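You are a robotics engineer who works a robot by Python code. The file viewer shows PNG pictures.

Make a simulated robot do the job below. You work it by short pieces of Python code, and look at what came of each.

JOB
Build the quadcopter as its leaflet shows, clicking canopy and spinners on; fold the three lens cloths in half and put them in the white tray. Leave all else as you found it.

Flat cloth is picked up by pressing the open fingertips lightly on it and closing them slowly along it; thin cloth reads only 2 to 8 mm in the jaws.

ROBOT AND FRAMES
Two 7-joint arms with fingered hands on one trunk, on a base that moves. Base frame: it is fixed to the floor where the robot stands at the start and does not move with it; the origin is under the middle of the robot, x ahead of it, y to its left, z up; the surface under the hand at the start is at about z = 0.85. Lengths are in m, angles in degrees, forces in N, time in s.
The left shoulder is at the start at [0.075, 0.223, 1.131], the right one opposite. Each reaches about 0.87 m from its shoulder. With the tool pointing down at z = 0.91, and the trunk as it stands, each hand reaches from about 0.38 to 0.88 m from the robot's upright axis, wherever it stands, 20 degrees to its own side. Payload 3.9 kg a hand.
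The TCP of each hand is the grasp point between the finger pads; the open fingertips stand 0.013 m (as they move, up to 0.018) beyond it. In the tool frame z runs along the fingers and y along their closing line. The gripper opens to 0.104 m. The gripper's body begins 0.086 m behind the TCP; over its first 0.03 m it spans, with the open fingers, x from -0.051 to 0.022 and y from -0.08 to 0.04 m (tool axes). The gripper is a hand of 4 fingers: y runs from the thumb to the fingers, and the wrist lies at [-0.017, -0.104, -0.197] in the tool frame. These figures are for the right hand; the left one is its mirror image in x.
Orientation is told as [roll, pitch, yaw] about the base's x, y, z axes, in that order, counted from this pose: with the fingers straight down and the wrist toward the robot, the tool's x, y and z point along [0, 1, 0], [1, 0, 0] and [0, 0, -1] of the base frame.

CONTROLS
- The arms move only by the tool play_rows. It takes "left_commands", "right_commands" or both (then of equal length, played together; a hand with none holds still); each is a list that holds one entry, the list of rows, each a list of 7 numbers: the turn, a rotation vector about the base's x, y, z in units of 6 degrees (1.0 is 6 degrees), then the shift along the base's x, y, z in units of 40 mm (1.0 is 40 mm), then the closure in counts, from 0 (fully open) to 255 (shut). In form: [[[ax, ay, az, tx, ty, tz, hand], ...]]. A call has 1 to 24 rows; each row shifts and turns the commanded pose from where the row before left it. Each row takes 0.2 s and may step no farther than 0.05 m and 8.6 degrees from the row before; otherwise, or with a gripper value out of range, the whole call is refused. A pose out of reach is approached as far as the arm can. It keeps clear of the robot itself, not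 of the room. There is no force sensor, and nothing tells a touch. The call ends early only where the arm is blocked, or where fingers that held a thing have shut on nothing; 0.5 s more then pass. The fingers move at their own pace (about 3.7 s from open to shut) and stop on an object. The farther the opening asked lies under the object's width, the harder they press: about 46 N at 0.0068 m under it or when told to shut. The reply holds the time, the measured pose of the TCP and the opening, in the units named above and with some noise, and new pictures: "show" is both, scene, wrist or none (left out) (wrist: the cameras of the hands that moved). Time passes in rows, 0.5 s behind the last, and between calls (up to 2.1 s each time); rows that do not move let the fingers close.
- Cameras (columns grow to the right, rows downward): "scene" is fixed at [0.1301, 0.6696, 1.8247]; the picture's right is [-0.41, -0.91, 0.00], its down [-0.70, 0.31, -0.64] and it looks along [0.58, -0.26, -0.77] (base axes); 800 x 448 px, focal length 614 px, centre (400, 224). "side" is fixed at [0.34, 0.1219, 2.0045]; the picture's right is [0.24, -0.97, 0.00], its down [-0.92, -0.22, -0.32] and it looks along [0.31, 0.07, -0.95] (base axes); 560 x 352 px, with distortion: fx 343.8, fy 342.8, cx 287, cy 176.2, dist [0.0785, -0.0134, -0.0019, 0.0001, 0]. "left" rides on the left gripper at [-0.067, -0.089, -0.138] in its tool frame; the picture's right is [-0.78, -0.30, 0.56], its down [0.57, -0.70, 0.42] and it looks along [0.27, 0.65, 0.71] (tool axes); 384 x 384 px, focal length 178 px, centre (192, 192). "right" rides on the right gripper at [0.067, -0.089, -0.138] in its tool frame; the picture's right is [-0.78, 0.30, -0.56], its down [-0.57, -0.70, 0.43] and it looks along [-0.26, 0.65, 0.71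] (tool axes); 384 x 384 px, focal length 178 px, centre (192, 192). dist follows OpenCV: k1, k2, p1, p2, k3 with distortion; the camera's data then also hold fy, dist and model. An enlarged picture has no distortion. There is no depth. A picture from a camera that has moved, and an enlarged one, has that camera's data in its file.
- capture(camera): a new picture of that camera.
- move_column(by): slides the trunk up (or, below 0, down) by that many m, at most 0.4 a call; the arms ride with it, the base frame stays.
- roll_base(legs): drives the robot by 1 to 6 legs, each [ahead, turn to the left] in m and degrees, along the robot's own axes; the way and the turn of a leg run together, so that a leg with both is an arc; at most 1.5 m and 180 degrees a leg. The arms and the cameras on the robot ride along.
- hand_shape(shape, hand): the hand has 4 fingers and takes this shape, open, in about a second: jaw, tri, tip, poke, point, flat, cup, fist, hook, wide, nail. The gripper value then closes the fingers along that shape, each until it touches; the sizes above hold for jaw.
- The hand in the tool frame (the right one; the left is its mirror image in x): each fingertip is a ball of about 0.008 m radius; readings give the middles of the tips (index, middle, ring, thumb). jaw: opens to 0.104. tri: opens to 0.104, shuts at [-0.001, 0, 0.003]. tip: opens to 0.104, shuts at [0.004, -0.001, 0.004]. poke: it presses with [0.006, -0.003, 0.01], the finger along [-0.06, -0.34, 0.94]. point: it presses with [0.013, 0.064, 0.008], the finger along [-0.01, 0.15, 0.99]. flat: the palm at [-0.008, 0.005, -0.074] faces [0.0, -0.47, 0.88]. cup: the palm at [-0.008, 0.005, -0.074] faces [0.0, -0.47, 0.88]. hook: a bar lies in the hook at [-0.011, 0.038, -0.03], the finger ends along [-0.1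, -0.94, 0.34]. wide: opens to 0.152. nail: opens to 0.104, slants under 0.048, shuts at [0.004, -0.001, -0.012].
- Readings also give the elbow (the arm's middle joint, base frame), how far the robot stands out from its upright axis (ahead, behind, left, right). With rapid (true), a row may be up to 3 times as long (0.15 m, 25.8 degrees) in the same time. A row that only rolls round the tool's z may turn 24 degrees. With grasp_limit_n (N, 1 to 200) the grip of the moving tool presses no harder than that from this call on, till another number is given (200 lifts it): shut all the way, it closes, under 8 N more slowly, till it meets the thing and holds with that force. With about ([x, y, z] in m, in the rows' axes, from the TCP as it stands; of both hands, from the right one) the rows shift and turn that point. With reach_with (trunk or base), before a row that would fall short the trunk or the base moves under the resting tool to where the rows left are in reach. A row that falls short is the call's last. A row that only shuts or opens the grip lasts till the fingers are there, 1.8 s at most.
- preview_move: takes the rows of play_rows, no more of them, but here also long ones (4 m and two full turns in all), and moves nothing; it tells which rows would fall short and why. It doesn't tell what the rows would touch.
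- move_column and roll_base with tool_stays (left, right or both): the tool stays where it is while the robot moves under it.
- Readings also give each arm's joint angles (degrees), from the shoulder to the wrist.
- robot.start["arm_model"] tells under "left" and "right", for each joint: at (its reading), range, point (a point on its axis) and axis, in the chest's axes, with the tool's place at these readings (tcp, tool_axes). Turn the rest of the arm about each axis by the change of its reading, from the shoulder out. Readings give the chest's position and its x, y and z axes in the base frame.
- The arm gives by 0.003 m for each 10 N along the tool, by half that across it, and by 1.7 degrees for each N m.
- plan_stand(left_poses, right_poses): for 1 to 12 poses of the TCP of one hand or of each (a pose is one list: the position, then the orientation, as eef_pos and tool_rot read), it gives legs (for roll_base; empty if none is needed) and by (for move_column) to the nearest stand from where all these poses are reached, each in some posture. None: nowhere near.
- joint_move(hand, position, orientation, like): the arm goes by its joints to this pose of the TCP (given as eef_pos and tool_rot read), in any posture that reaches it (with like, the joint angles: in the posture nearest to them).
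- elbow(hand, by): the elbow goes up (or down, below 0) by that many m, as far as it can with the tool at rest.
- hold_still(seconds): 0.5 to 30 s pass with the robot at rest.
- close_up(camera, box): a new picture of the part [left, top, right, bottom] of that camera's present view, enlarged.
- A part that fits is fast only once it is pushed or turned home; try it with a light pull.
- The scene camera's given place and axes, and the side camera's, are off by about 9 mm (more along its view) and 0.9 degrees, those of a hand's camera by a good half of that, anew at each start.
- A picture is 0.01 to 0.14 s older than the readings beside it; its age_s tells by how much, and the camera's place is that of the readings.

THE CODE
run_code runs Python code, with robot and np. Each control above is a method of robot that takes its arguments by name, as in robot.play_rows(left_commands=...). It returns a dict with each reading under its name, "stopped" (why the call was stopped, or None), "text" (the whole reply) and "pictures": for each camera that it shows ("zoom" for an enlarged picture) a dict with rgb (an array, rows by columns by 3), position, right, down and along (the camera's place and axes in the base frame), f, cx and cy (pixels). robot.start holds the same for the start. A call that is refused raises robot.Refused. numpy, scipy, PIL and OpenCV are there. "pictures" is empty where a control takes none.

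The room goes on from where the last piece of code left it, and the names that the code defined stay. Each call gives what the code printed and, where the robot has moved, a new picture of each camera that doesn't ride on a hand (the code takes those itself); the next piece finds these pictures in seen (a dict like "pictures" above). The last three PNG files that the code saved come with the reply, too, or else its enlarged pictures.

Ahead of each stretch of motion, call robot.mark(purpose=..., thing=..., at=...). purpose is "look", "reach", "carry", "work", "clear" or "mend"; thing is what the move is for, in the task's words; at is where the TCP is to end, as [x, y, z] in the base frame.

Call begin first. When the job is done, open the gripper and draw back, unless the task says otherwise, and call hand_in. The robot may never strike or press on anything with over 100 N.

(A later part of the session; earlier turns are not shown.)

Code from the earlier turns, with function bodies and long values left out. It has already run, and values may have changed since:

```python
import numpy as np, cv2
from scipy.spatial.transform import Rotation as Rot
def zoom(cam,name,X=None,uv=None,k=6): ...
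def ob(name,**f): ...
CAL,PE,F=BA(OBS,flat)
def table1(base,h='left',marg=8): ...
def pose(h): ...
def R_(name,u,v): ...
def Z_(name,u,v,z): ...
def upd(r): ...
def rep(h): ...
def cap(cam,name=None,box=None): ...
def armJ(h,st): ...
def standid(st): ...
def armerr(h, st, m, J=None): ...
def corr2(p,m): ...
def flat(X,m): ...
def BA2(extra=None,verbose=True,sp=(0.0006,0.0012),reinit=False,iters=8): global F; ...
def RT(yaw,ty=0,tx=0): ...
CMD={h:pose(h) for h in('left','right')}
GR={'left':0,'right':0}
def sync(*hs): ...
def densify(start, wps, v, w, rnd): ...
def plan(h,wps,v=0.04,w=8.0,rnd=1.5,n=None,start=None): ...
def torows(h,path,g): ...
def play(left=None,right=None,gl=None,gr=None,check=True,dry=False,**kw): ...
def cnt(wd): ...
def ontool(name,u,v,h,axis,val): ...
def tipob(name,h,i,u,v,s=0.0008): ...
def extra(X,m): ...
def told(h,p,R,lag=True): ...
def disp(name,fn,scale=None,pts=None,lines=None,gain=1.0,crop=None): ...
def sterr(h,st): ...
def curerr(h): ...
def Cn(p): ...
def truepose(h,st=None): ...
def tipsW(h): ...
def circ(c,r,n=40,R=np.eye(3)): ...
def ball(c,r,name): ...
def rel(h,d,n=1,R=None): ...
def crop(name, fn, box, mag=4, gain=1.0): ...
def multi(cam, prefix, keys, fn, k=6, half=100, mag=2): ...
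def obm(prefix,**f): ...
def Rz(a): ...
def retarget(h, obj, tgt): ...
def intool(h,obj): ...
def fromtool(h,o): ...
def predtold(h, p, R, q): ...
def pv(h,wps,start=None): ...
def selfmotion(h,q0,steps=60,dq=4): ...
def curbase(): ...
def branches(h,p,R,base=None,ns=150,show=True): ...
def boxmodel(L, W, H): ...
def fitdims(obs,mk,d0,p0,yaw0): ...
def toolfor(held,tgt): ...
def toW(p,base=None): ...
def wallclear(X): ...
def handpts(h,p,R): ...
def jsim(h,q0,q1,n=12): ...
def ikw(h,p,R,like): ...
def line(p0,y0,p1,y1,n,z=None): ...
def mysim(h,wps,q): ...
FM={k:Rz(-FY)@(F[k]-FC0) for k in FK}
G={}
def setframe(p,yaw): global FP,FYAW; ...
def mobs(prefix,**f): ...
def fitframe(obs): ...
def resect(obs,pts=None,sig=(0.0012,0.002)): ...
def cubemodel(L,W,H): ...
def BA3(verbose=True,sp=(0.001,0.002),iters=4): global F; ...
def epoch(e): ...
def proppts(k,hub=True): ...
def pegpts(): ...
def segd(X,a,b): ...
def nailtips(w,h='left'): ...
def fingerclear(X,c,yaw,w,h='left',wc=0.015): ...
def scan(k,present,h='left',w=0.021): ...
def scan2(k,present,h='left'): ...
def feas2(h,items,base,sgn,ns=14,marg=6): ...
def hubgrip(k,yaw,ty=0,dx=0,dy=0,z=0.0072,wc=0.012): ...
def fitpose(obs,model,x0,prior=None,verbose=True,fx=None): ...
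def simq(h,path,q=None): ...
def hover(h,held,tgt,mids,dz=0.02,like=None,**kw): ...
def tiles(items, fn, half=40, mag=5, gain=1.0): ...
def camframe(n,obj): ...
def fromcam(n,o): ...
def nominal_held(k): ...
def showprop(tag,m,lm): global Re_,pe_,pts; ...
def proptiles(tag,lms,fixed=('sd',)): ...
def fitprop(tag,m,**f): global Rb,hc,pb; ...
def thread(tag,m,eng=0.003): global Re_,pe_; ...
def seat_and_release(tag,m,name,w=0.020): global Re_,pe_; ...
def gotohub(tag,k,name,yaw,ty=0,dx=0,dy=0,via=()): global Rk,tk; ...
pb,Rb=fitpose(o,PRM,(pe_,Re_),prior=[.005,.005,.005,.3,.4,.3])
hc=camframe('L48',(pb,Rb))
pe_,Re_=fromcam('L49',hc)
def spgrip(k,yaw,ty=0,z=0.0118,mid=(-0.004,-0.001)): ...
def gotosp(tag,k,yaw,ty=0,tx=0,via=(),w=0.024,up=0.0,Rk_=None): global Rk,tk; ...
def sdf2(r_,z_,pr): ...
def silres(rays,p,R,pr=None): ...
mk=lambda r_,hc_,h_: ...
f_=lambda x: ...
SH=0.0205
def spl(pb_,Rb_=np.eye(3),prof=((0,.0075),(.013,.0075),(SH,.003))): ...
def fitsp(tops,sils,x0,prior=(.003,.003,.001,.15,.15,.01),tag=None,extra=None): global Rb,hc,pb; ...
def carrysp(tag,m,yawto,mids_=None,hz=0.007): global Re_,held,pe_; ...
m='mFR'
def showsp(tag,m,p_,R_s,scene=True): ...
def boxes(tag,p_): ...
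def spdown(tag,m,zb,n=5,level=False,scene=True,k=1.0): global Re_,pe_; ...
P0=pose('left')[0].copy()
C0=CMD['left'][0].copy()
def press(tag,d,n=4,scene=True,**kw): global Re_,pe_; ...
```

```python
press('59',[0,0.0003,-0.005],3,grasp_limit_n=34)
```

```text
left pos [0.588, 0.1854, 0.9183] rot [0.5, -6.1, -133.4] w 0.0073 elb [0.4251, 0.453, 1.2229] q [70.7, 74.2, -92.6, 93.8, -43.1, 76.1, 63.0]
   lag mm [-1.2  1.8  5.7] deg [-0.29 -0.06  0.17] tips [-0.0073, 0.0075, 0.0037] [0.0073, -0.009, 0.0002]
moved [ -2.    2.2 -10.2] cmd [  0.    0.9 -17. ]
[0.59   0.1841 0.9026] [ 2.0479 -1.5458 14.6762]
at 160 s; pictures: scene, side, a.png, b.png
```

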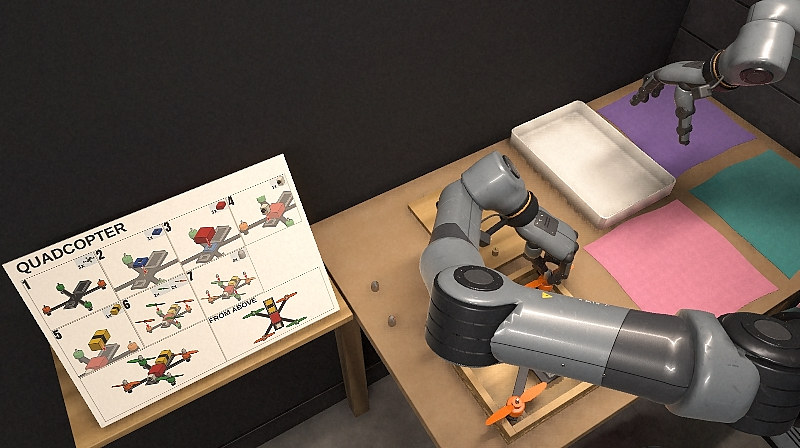

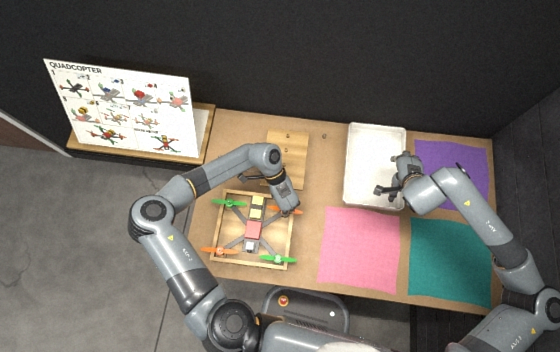

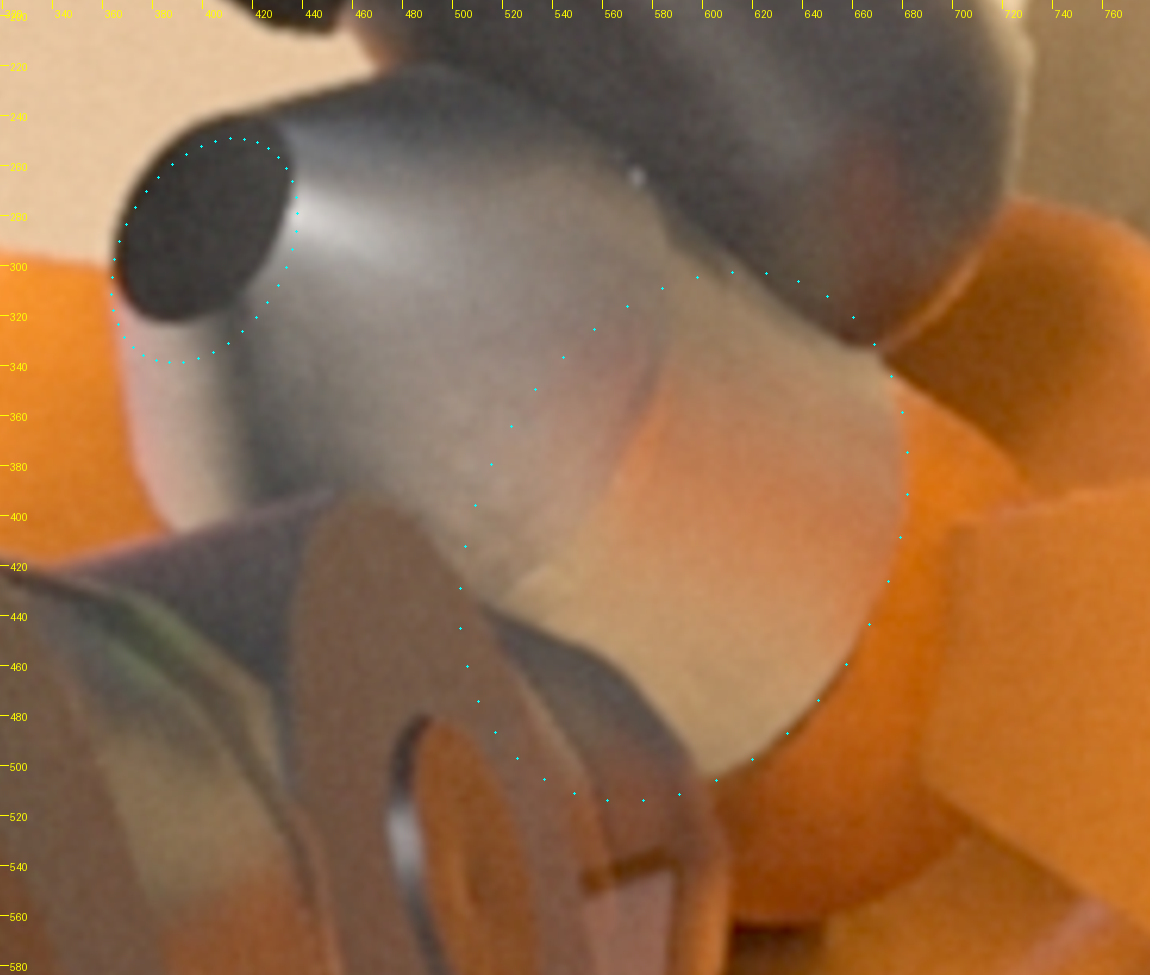

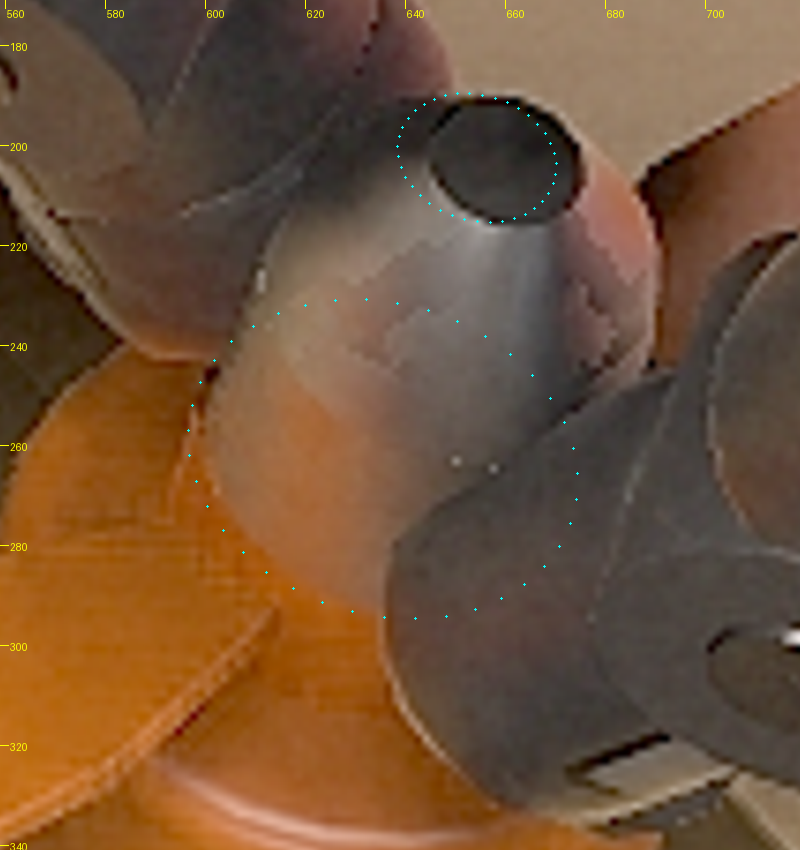

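```python
press('60',[-0.0005,-0.0003,0.0110],5,grasp_limit_n=14)
```

```text
left pos [0.5895, 0.1839, 0.9215] rot [0.4, -6.0, -133.6] w 0.007 elb [0.4251, 0.4531, 1.225] q [71.0, 74.5, -92.4, 94.4, -43.3, 76.3, 63.4]
   lag mm [ 0.8  0.6 -2.1] deg [-0.15 -0.05 -0.04] tips [-0.0071, 0.0083, 0.0041] [0.0039, -0.0121, 0.0019]
moved [-0.5  0.7 -7. ] cmd [-0.5  0.6 -6. ]
[0.5916 0.1828 0.9059] [ 0.3924 -0.2445 11.4219]
at 162 s; pictures: scene, side, a.png, b.png
```

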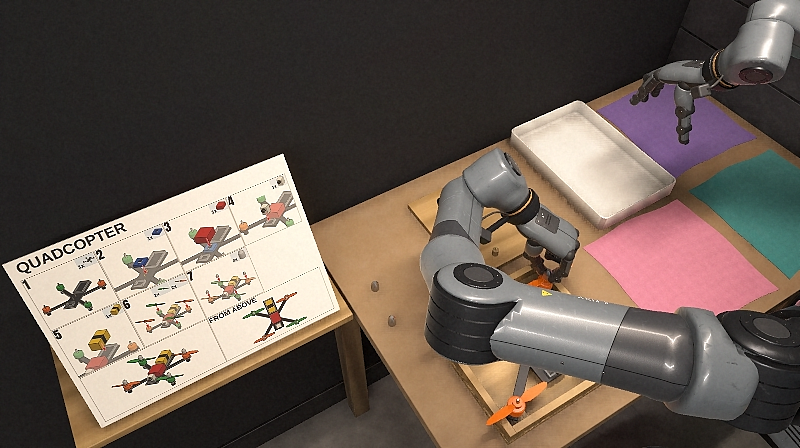

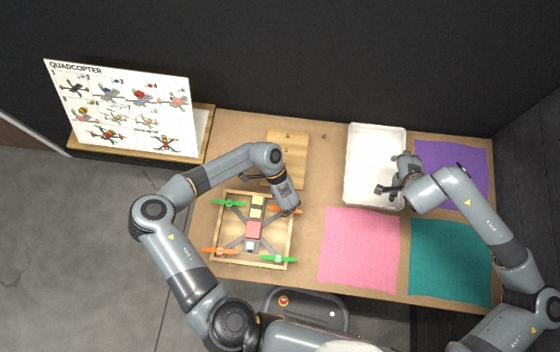

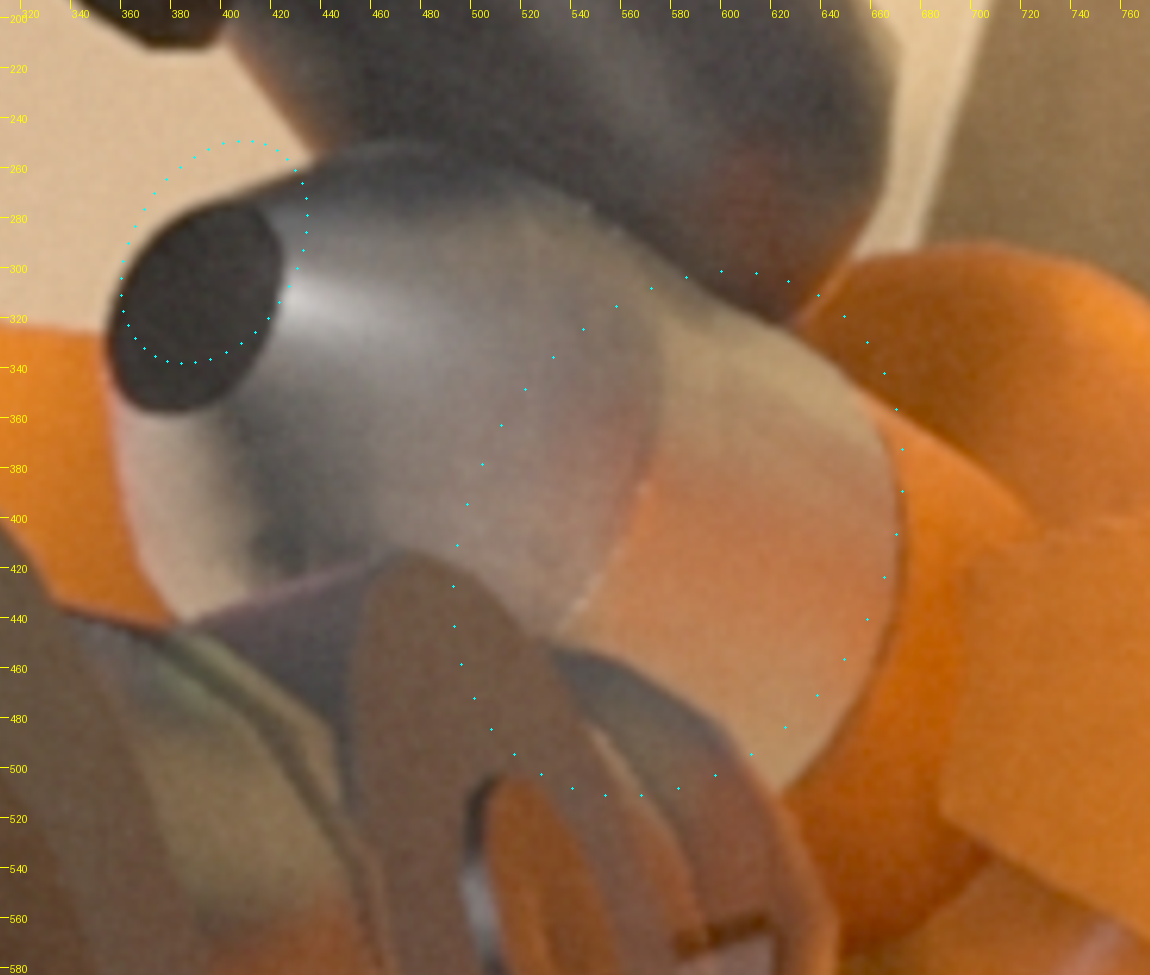

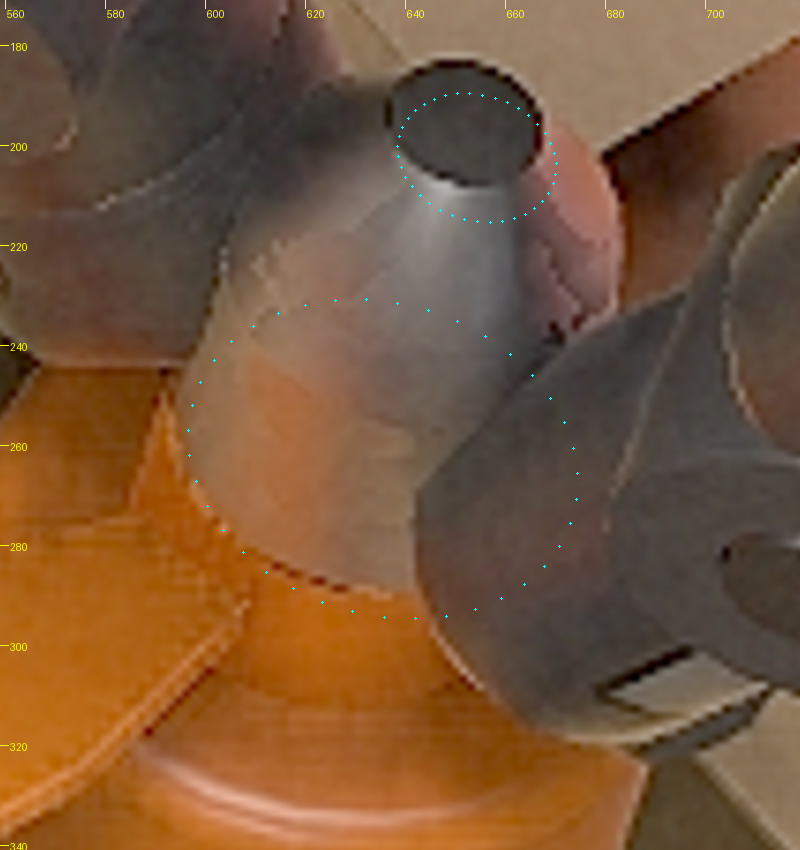

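```python
robot.mark(purpose='clear',thing='spinner',at=[0.594,0.180,0.97])
r=play(left=rel('left',[0,0,-0.002],1)*2,gl=[255,cnt(0.026)])
zoom('left','L61',X=G[m]+[0,0,0.002],k=5); disp('L61','a.png',gain=1.5,lines=spl(np.array([G[m][0],G[m][1],0.9090]))[::2])
# hand envelope in 'tip' at a narrow opening (left hand)
HT=np.array([[-0.008,0.027,0.004],[-0.016,0.04,-0.006],[-0.020,0.056,-0.025],[-0.002,0.056,-0.025],[-0.025,0.05,-0.06],[0.022,0.045,-0.03],[0.045,0.042,-0.035],[0.051,0.042,-0.06],[0.051,0.02,-0.09],[0.051,-0.02,-0.12],[-0.079,-0.117,-0.15],[0.05,-0.10,-0.2]])
p_,Rr=CMD['left']
for yaw,ty,tx in[(-60,0,0),(-45,0,0),(-30,0,0),(-60,10,0),(-60,-10,0),(-45,10,10),(-45,-10,10),(-45,10,-10),(-45,-10,-10),(-70,10,0),(-70,-10,0),(-80,12,0),(-80,-12,0)]:
    Rk=RT(yaw,ty,tx); tk=np.array([F['sp3'][0],F['sp3'][1],0.8593])-Rk@np.array([-0.004,-0.001,0.0035])
    wps=[(p_+[0,0,.045],Rr),(tk+[-0.03,0,.09],Rk),(tk,Rk)]
    print(yaw,ty,tx,Rk[:,2].round(2),pv('left',wps)[:30],simq('left',plan('left',wps[:3])).round(0),wallclear(tk+HT@Rk.T).min().round(3))
```

```text
left pos [0.5894, 0.1841, 0.9205] rot [0.4, -6.0, -133.5] w 0.0251 elb [0.4251, 0.4531, 1.225] q [70.9, 74.4, -92.4, 94.2, -43.3, 76.2, 63.4]
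   lag mm [ 0.7  0.8 -1.1] deg [-0.15 -0.05  0.06] tips [-0.009, 0.0197, 0.0042] [0.0005, -0.0216, 0.0025]
-60 0 0 [ 0.  0. -1.] every row is in reach [  76.   20. -130.   12.    7.   55.   99.] 0.007
-45 0 0 [ 0.  0. -1.] every row is in reach [  76.   33. -101.   34.  -35.   38.  126.] 0.005
-30 0 0 [ 0.  0. -1.] every row is in reach [  81.   37. -110.   45.  -43.   27.  153.] 0.008
-60 10 0 [ 0.15  0.09 -0.98] every row is in reach [ 75.  35. -97.  37. -39.  37. 109.] 0.018
-60 -10 0 [-0.15 -0.09 -0.98] left hand would fall short: ro [  76.   19. -146.   10.   25.   64.  102.] -0.002
-45 10 10 [ 0.    0.24 -0.97] every row is in reach [  81.   29. -107.   31.  -51.   41.  139.] 0.007
-45 -10 10 [-0.24 -0.   -0.97] left hand would fall short: ro [  84.   22. -146.   23.   14.   53.  123.] -0.008
-45 10 -10 [ 0.24  0.   -0.97] every row is in reach [  74.   44. -100.   55.  -41.   15.  126.] 0.021
-45 -10 -10 [-0.   -0.24 -0.97] every row is in reach [ 69.  33. -95.  30. -17.  42. 110.] 0.004
-70 10 0 [ 0.16  0.06 -0.98] every row is in reach [ 73.  30. -95.  27. -34.  47.  94.] 0.023
-70 -10 0 [-0.16 -0.06 -0.98] left hand would fall short: ro [  83.   24. -146.   25.   26.   63.   92.] 0.002
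-80 12 0 [ 0.2   0.04 -0.98] every row is in reach [ 72.  23. -94.  15. -30.  56.  80.] 0.032
-80 -12 0 [-0.2  -0.04 -0.98] left hand would fall short: ro [  77.   19. -146.    9.   24.   77.   89.] -0.013
at 163 s; pictures: scene, side, a.png
```

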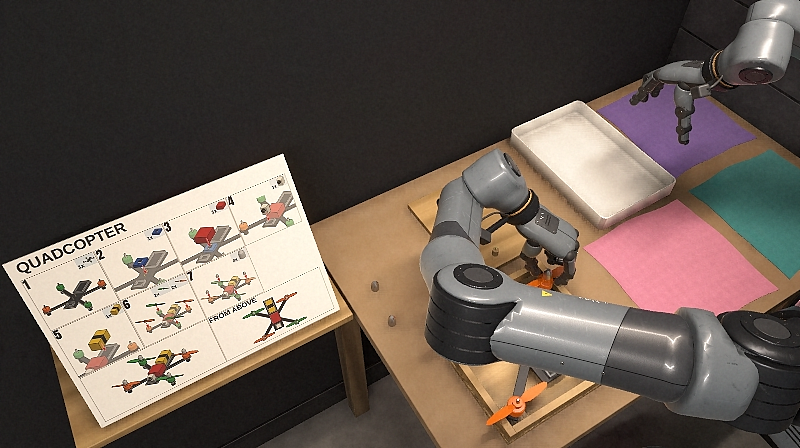

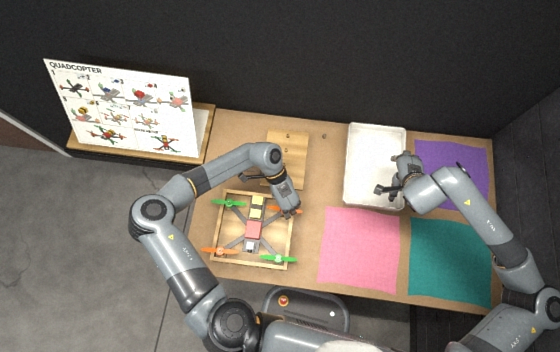

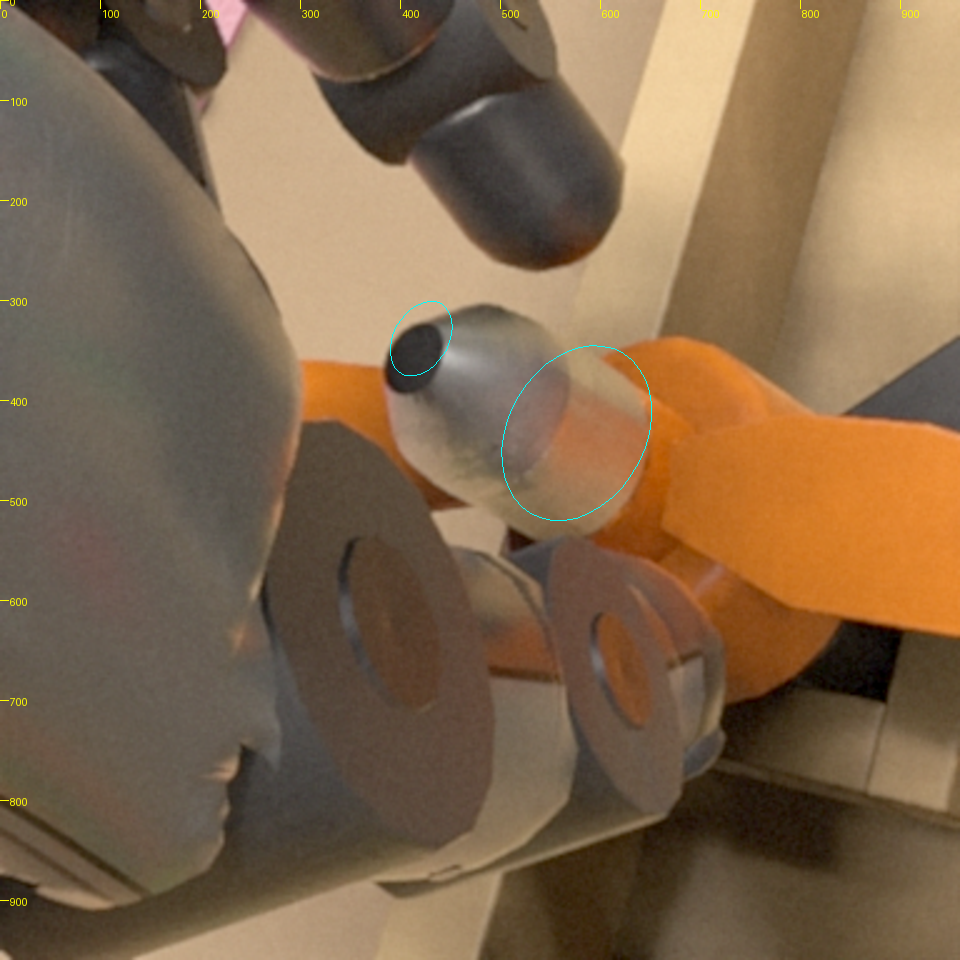

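```python
def Rsp(yaw,lean=0):
    u=np.array([-0.0075,0.0245,0.0017]); u/=np.linalg.norm(u); n=-(np.array([0,0,1.])-u[2]*u); n/=np.linalg.norm(n)
    n=Rot.from_rotvec(-np.radians(lean)*u).apply(n); R_=RT(yaw); w=R_@n
    ax=np.cross(w,[0,0,1.]); return Rot.from_rotvec(ax/np.linalg.norm(ax)*np.arccos(w[2])).as_matrix()@R_
MID=np.array([-0.0028,0.0002,0.0034])
def sptool(k,Rk,z=0.0087): return np.array([F[k][0],F[k][1],0.851+z])-Rk@MID
def gotosp(tag,k,Rk_,via=(),w=0.025,up=0.045,app=(-0.03,0,0.09)):
    global tk,Rk
    Rk=Rk_; tk=sptool(k,Rk)
    p0,Rr=CMD['left']; mids=([(p0+[0,0,up],Rr)] if up else [])+list(via)
    q=simq('left',plan('left',mids+[(tk+app,Rk),(tk,Rk)])); p,R=predtold('left',tk,Rk,q)
    path=plan('left',mids+[(p+app,R),(p+[0,0,0.034],R)],v=0.036,w=8,rnd=1.4); t=pv('left',path[::2]+[(p,R)]); print(len(path),t); assert t.startswith('every')
    robot.mark(purpose='reach',thing='spinner',at=list(map(float,tk.round(3))))
    r=play(left=path); T=tipsW('left')
    zoom('left','L'+tag,X=F[k]+[0,0,0.004],k=4); disp('L'+tag,'a.png',gain=1.2,pts=[F[k]],lines=[ball(T[0],0.007,'L'+tag),ball(T[3],0.008,'L'+tag)]+spl(F[k]-[0,0,SH])[::2])
p_,Rr=CMD['left']
for yaw,lean in[(-68,10),(-62,10),(-68,13)]:
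    Rk=Rsp(yaw,lean); tk=sptool('sp3',Rk); wps=[(p_+[0,0,.045],Rr),(tk+[-0.03,0,.09],Rk),(tk,Rk),(tk+[-0.03,0,.1],Rk)]
    print(yaw,lean,Rk[:,2].round(2),pv('left',wps)[:30],simq('left',plan('left',wps[:3])).round(0),wallclear(tk+HT@Rk.T).round(3))
    for y2 in(-120,-134,-150):
        R2=Rsp(y2,lean); w2=wps+[(G['mNR']+[0,0,0.05],R2),(G['mNR'],R2)]; print('    ',y2,pv('left',w2)[:30],simq('left',plan('left',w2)).round(0))
```

```text
-68 10 [ 0.18 -0.05 -0.98] every row is in reach [ 70.  33. -92.  32. -28.  45.  90.] [0.073 0.079 0.082 0.065 0.094 0.046 0.025 0.024 0.035 0.051 0.205 0.086]
     -120 every row is in reach [ 58. 104. -94. 134. -47.  47.  65.]
     -134 every row is in reach [ 60.  97. -92. 130. -50.  57.  61.]
     -150 every row is in reach [ 63.  90. -91. 125. -53.  68.  55.]
-62 10 [ 0.18 -0.03 -0.98] every row is in reach [ 71.  37. -93.  39. -31.  37.  98.] [0.07  0.075 0.076 0.059 0.089 0.042 0.023 0.022 0.035 0.055 0.215 0.099]
     -120 every row is in reach [ 58. 104. -95. 134. -47.  47.  65.]
     -134 every row is in reach [ 60.  97. -92. 130. -50.  57.  61.]
     -150 every row is in reach [ 63.  90. -91. 125. -53.  68.  55.]
-68 13 [ 0.23 -0.04 -0.97] every row is in reach [ 69.  36. -91.  38. -29.  40.  89.] [0.073 0.079 0.083 0.066 0.097 0.048 0.028 0.028 0.04  0.057 0.211 0.097]
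     -120 every row is in reach [ 55. 106. -93. 135. -45.  45.  59.]
     -134 every row is in reach [ 57.  99. -91. 130. -48.  56.  56.]
     -150 every row is in reach [ 60.  91. -90. 125. -51.  67.  52.]
at 163 s; pictures: scene, side
```

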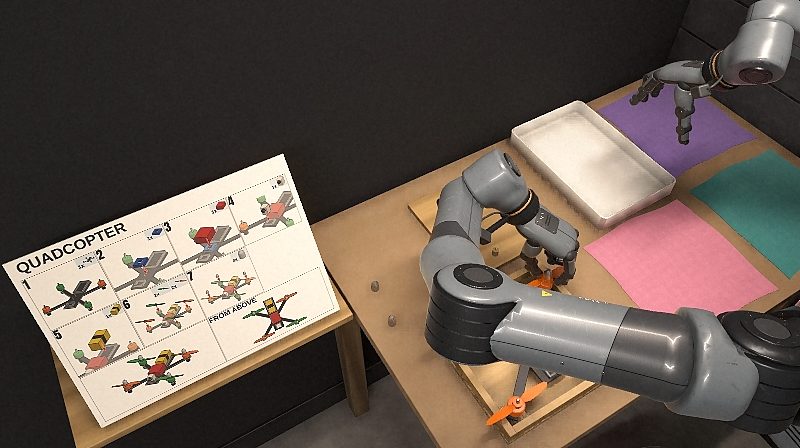

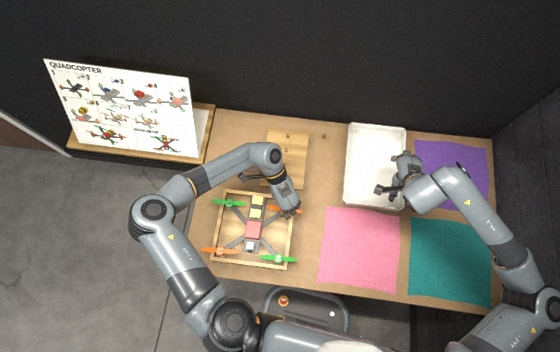

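```python
gotosp('62','sp3',Rsp(-66,10),up=0.05)
multi('scene','sc62',['mNL2','mNR2','mFL2'],'b.png',half=60,mag=3)
multi('side','sd62',['mNR2','mFR2'],'c.png',half=60,mag=3)
```

```text
14 every row is in reach
left pos [0.9024, 0.1182, 0.8967] rot [7.3, -7.2, -66.2] w 0.0254 elb [0.5199, 0.322, 1.1601] q [73.3, 39.7, -92.6, 40.9, -29.1, 42.9, 96.7]
   lag mm [-0.3  0.9 -1.1] deg [-0.   -0.13 -0.35] tips [-0.009, 0.0197, 0.0042] [0.0005, -0.0216, 0.0025]
at 167 s; pictures: scene, side, a.png, b.png, c.png
```

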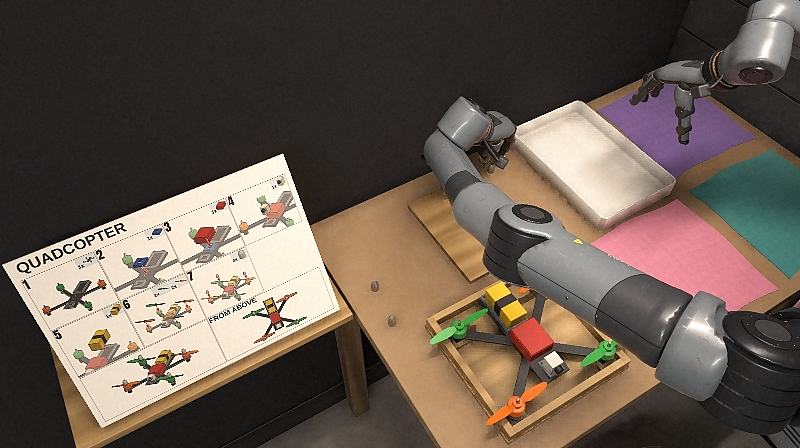

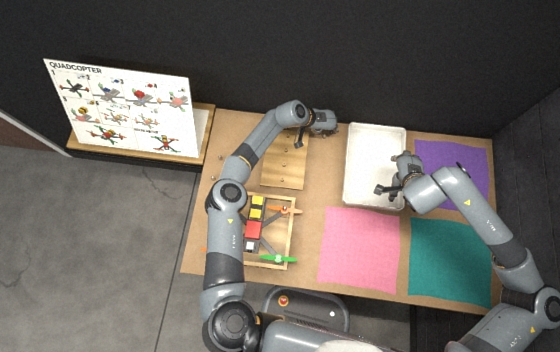

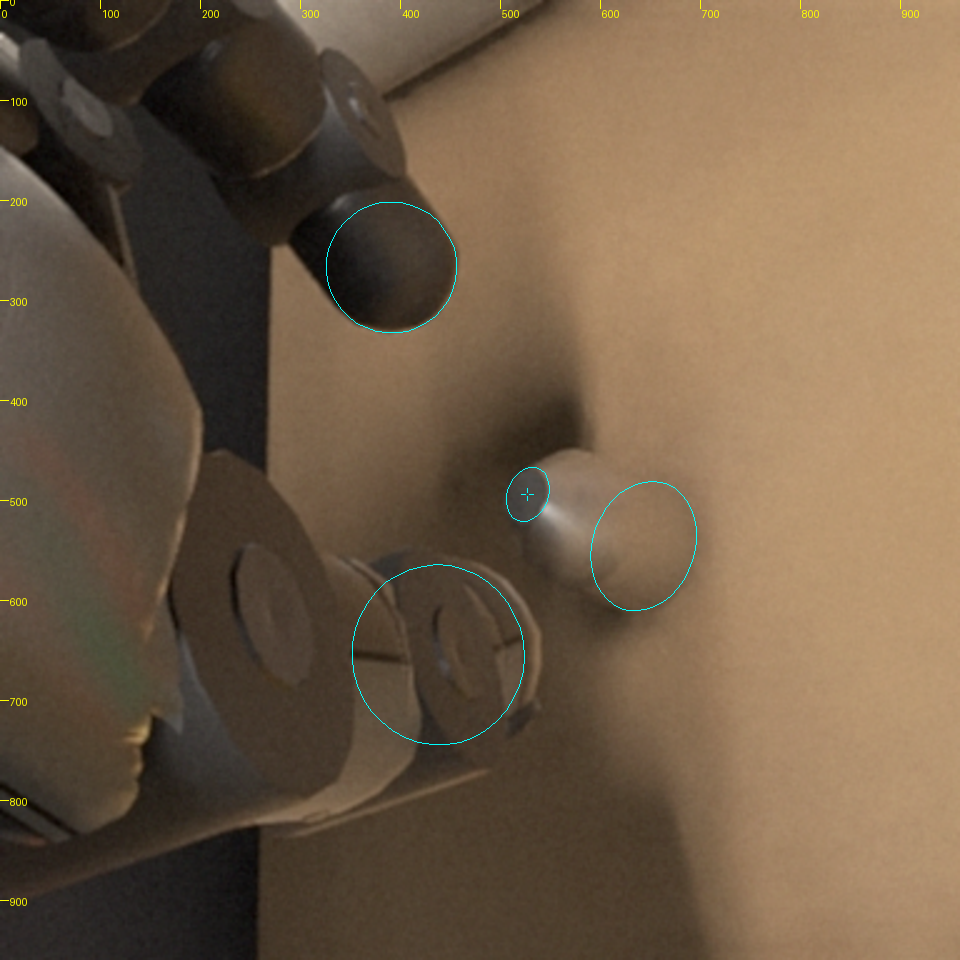

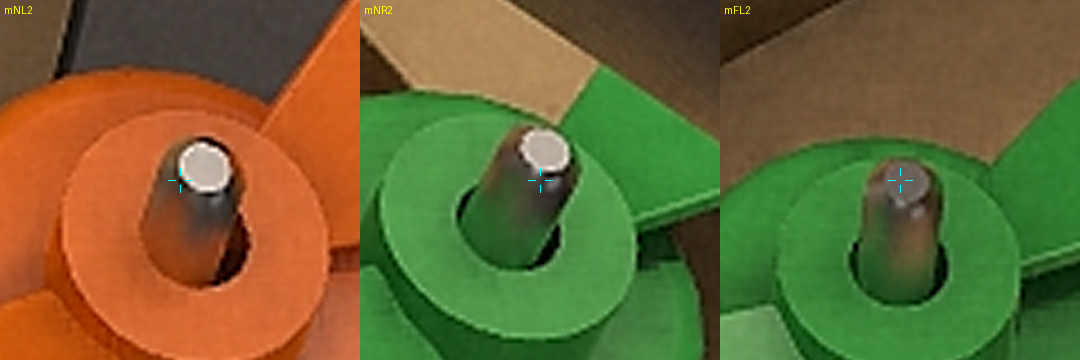

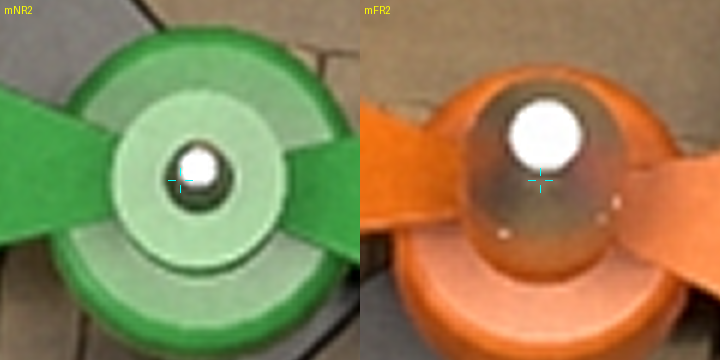

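```python
for k in('NL','NR','FL','FR'): FM['t'+k]=np.array(FM['m'+k])+[0,0,0.0122]
def fo(prefix,tops=(),**f): return [(n,('t'+k[1:3] if k[:3] in tops else k[:3]),u,v) for n,k,u,v in mobs(prefix,**f)]
fitframe(fo('sc62',mNL2=(204,167),mNR2=(545.5,151),mFL2=(905,181))+fo('sd62',('mFR',),mNR2=(198,166),mFR2=(545,134)))
print({k:G[k] for k in('mNL','mNR','mFL','mFR')},FYAW); epoch('3')
ob('L62',sp3=(528,494)); BA3(verbose=False)
def downsp(tag,k,bias=(-0.0008,-0.0008,-0.0008)):
    tk=sptool(k,Rk); p,R=told('left',tk,Rk); pp=p+bias
    r=play(left=plan('left',[(pp+[0,0,.027],R),(pp,R)],v=.010,rnd=.8))
    pt,Rt=truepose('left'); T=tipsW('left'); err=sptool(k,Rt)-pt; print('err mm',(err*1000).round(2),T[[0,3],2]-0.851)
    zoom('left','L'+tag,X=F[k]-[0,0,0.01],k=6); disp('L'+tag,'a.png',gain=1.6,lines=[ball(T[0],0.007,'L'+tag),ball(T[3],0.008,'L'+tag)]+spl(F[k]-[0,0,SH])[::2])
    return err
err=downsp('63','sp3')
```

```text
pos [0.5055 0.2648 0.    ] rpy [-0.    0.    6.63] sd mm [0.1  0.11 0.01] deg [0.   0.   0.05] res mm [ 0.01  0.02 -0.12 -0.    0.03 -0.01  0.16  0.05 -0.    0.17]
frame [0.5055 0.2648 0.    ] 6.63
{'mNL': array([0.4175, 0.3473, 0.9174]), 'mNR': array([0.4386, 0.1644, 0.9173]), 'mFL': array([0.5726, 0.3651, 0.9173]), 'mFR': array([0.5934, 0.1824, 0.9173])} 6.627072110897014
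left pos [0.9033, 0.116, 0.8667] rot [7.5, -7.3, -66.2] w 0.0254 elb [0.5201, 0.3069, 1.1388] q [70.5, 35.6, -92.0, 35.4, -27.7, 42.7, 93.0]
   lag mm [0.7 0.8 2.3] deg [-0.03 -0.36 -0.27] tips [-0.009, 0.0197, 0.0042] [0.0005, -0.0216, 0.0025]
err mm [-0.    1.16 -2.76] [0.012  0.0103]
at 168 s; pictures: scene, side, a.png
```

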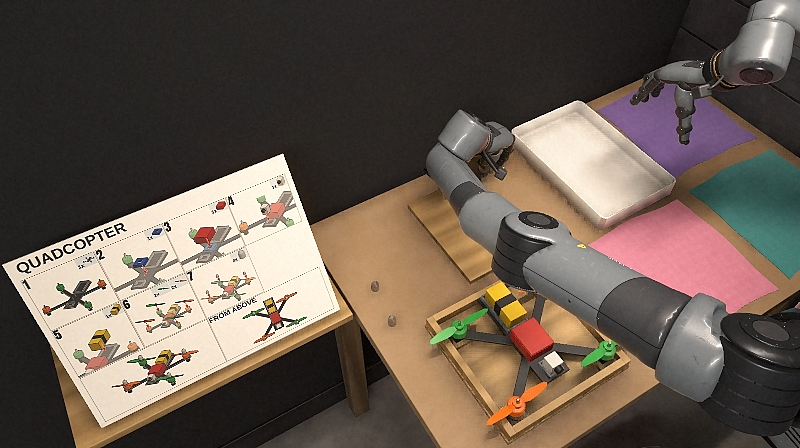

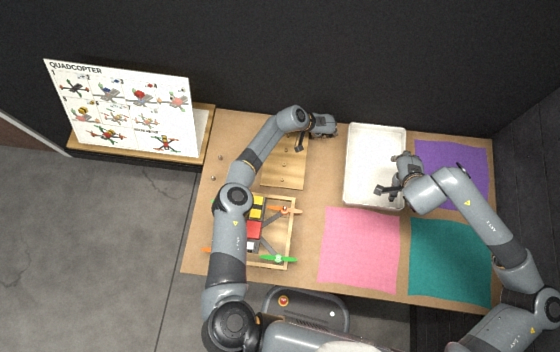

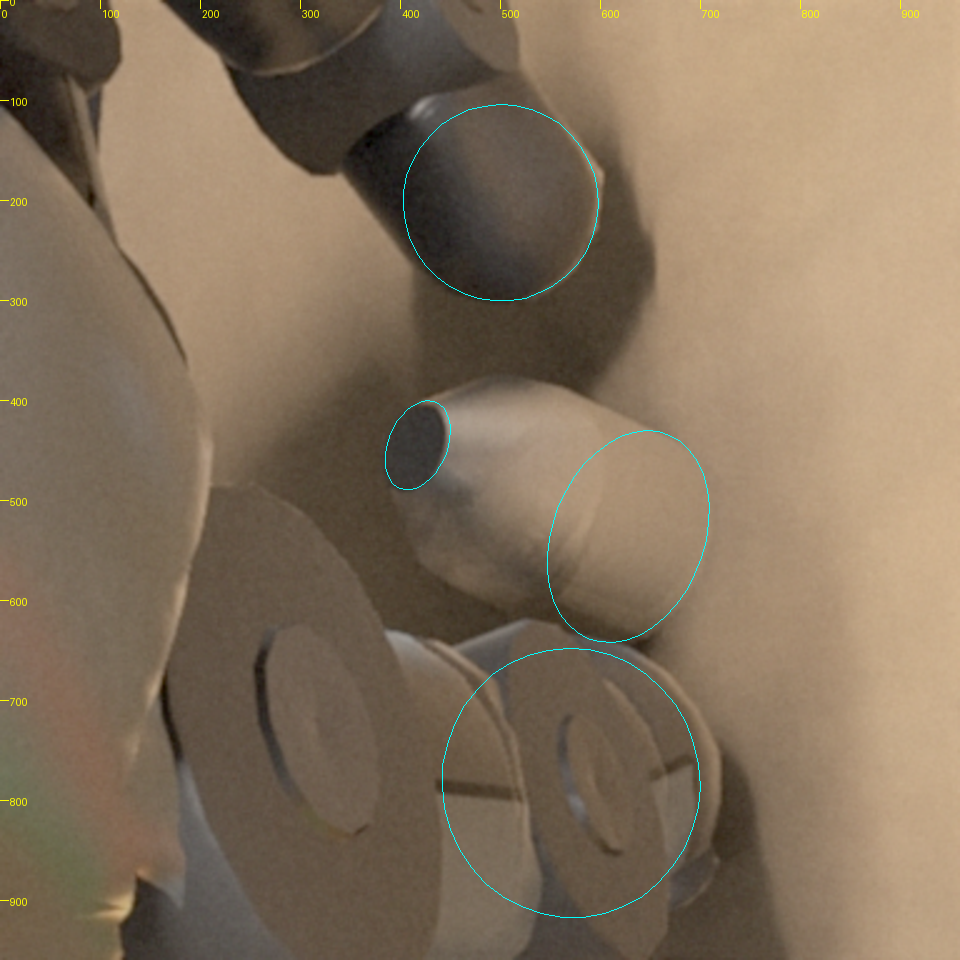

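```python
r=play(left=rel('left',[0.0,0.0009,0.0029],1)*3,gl=[GR['left'],255,255],grasp_limit_n=10)
T=tipsW('left'); print(T[[0,3],2]-0.851)
showsp('64',m,F['sp3']-[0,0,SH],np.eye(3),scene=False)
```

```text
left pos [0.9033, 0.117, 0.8657] rot [7.4, -7.2, -66.2] w 0.0084 elb [0.52, 0.3088, 1.1401] q [70.4, 36.1, -91.9, 36.1, -27.9, 42.6, 93.0]
   lag mm [ 0.7  0.9 -1.6] deg [ 0.02 -0.23 -0.29] tips [-0.0082, 0.0114, 0.0035] [0.0005, -0.0139, 0.0032]
[0.0108 0.0095]
at 170 s; pictures: scene, side, a.png
```

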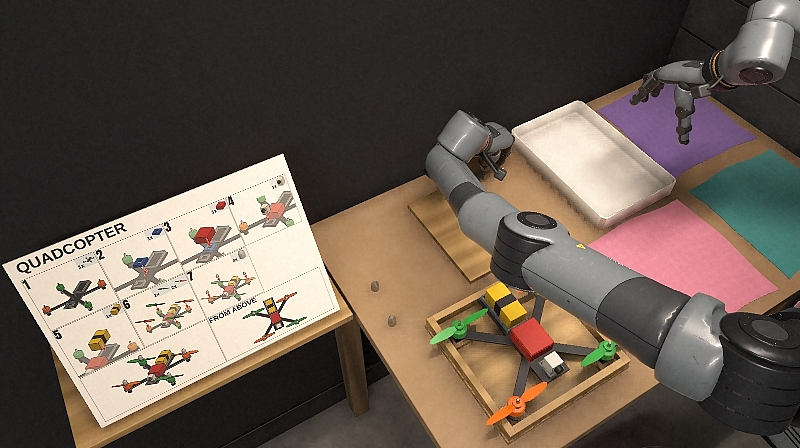

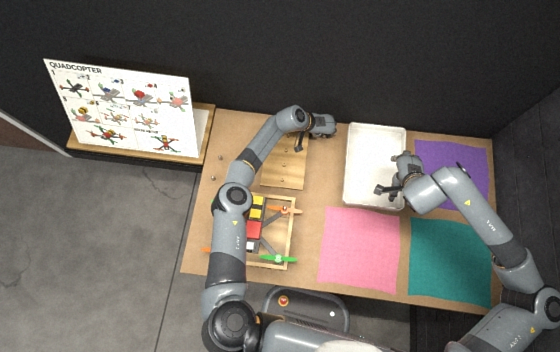

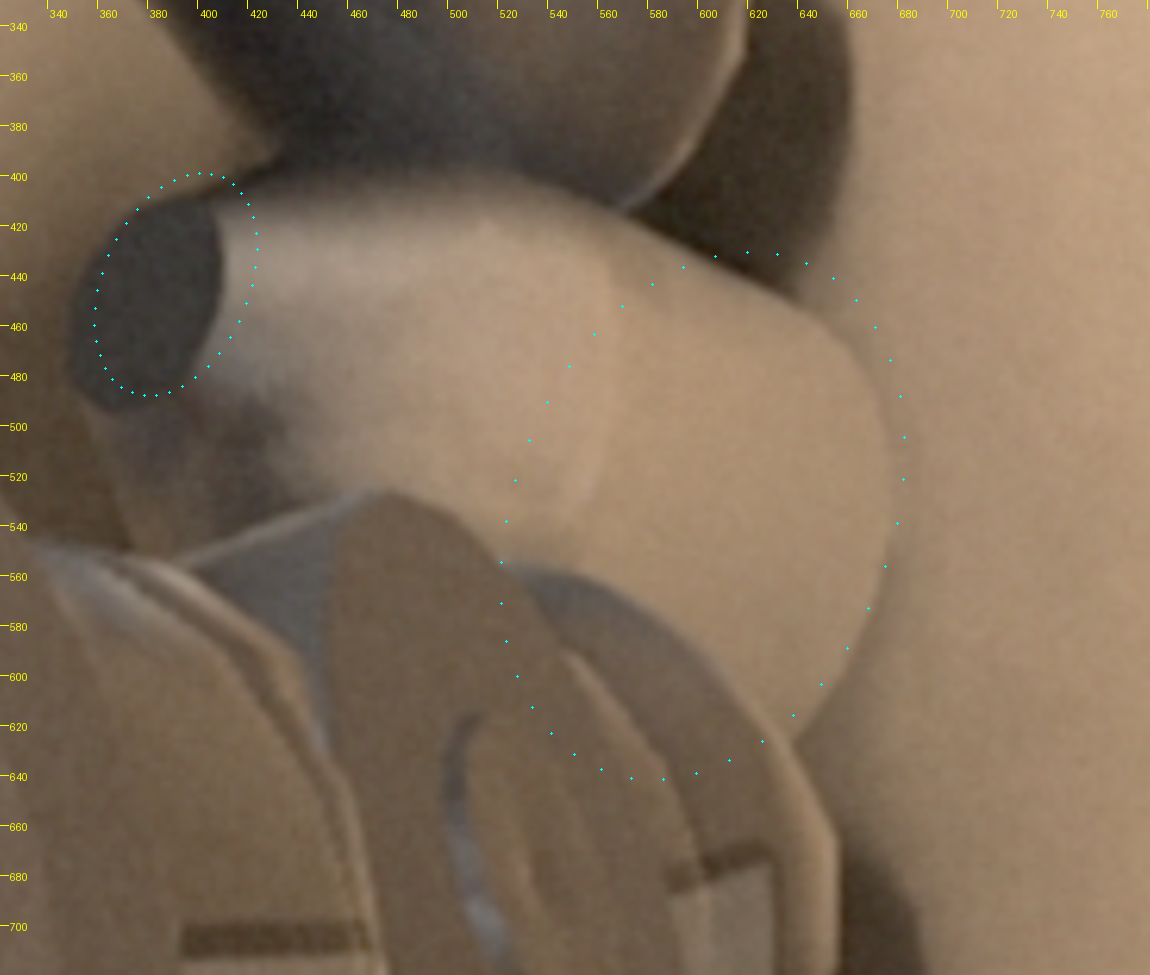

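```python
A,B=boxes('55',np.array([0.5919,0.184,0.9238]))
PROF=[0.00735,0.008,0.00735,0.0138,0.0029,0.0207]; SH=0.0207
def spl(pb_,Rb_=np.eye(3),prof=((0,.00735),(.0138,.00735),(SH,.0029))): return [circ(pb_+Rb_@[0,0,z],r_,R=Rb_) for z,r_ in prof]
A,B=boxes('64',F['sp3']-[0,0,0.0205])
fitsp({'L64':A(146,305)},{'L64':[A(*x) for x in[(90,430),(130,530),(270,168),(640,222),(720,262),(800,305),(860,370),(893,480),(872,630),(800,738)]]},(F['sp3']-[0,0,SH-0.0002],np.eye(3)),prior=(.003,.003,.0004,.15,.15,.01),tag='L64')
h_=intool('left',(pb,Rb)); print(h_[0]+0.0095*h_[1][:,2],h_[1][:,2])
m='mNR'
```

```text
pos [0.9037 0.1126 0.8514] rpy [1.79 2.37 0.04] sd mm [0.32 0.2  0.35] deg [0.52 0.56 0.57] res mm [-0.05  0.09]
sil mm [ 0.12  0.25 -0.01  0.18  0.14  0.02 -0.15 -0.03  0.19  0.06]
axis [ 0.0414 -0.0312  0.9987] tilt 3.0
[-0.0025 -0.0012  0.0038] [ 0.1749  0.1584 -0.9718]
at 170 s; pictures: none, as the robot has not moved
```

```python
carrysp('65',m,-136)
zoom('side','sd65',X=pe_,k=6); disp('sd65','c.png',lines=spl(pe_,Re_)[::2])
```

```text
[0.4394 0.1628 0.9382] [  10.2008   -9.1104 -136.2036]
left pos [0.4349, 0.1652, 0.9404] rot [9.7, -10.1, -135.8] w 0.0089 elb [0.3083, 0.501, 1.2589] q [56.4, 99.8, -86.2, 130.1, -44.7, 61.9, 57.7]
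   lag mm [ 0.4  1.2 -2.2] deg [-0.1  -0.06 -0.06] tips [-0.008, 0.0099, 0.0035] [0.0001, -0.015, 0.0029]
[0.4382 0.1653 0.9224] [ 0.3447 -0.9092 -5.0355]
at 174 s; pictures: scene, side, a.png, b.png, c.png
```

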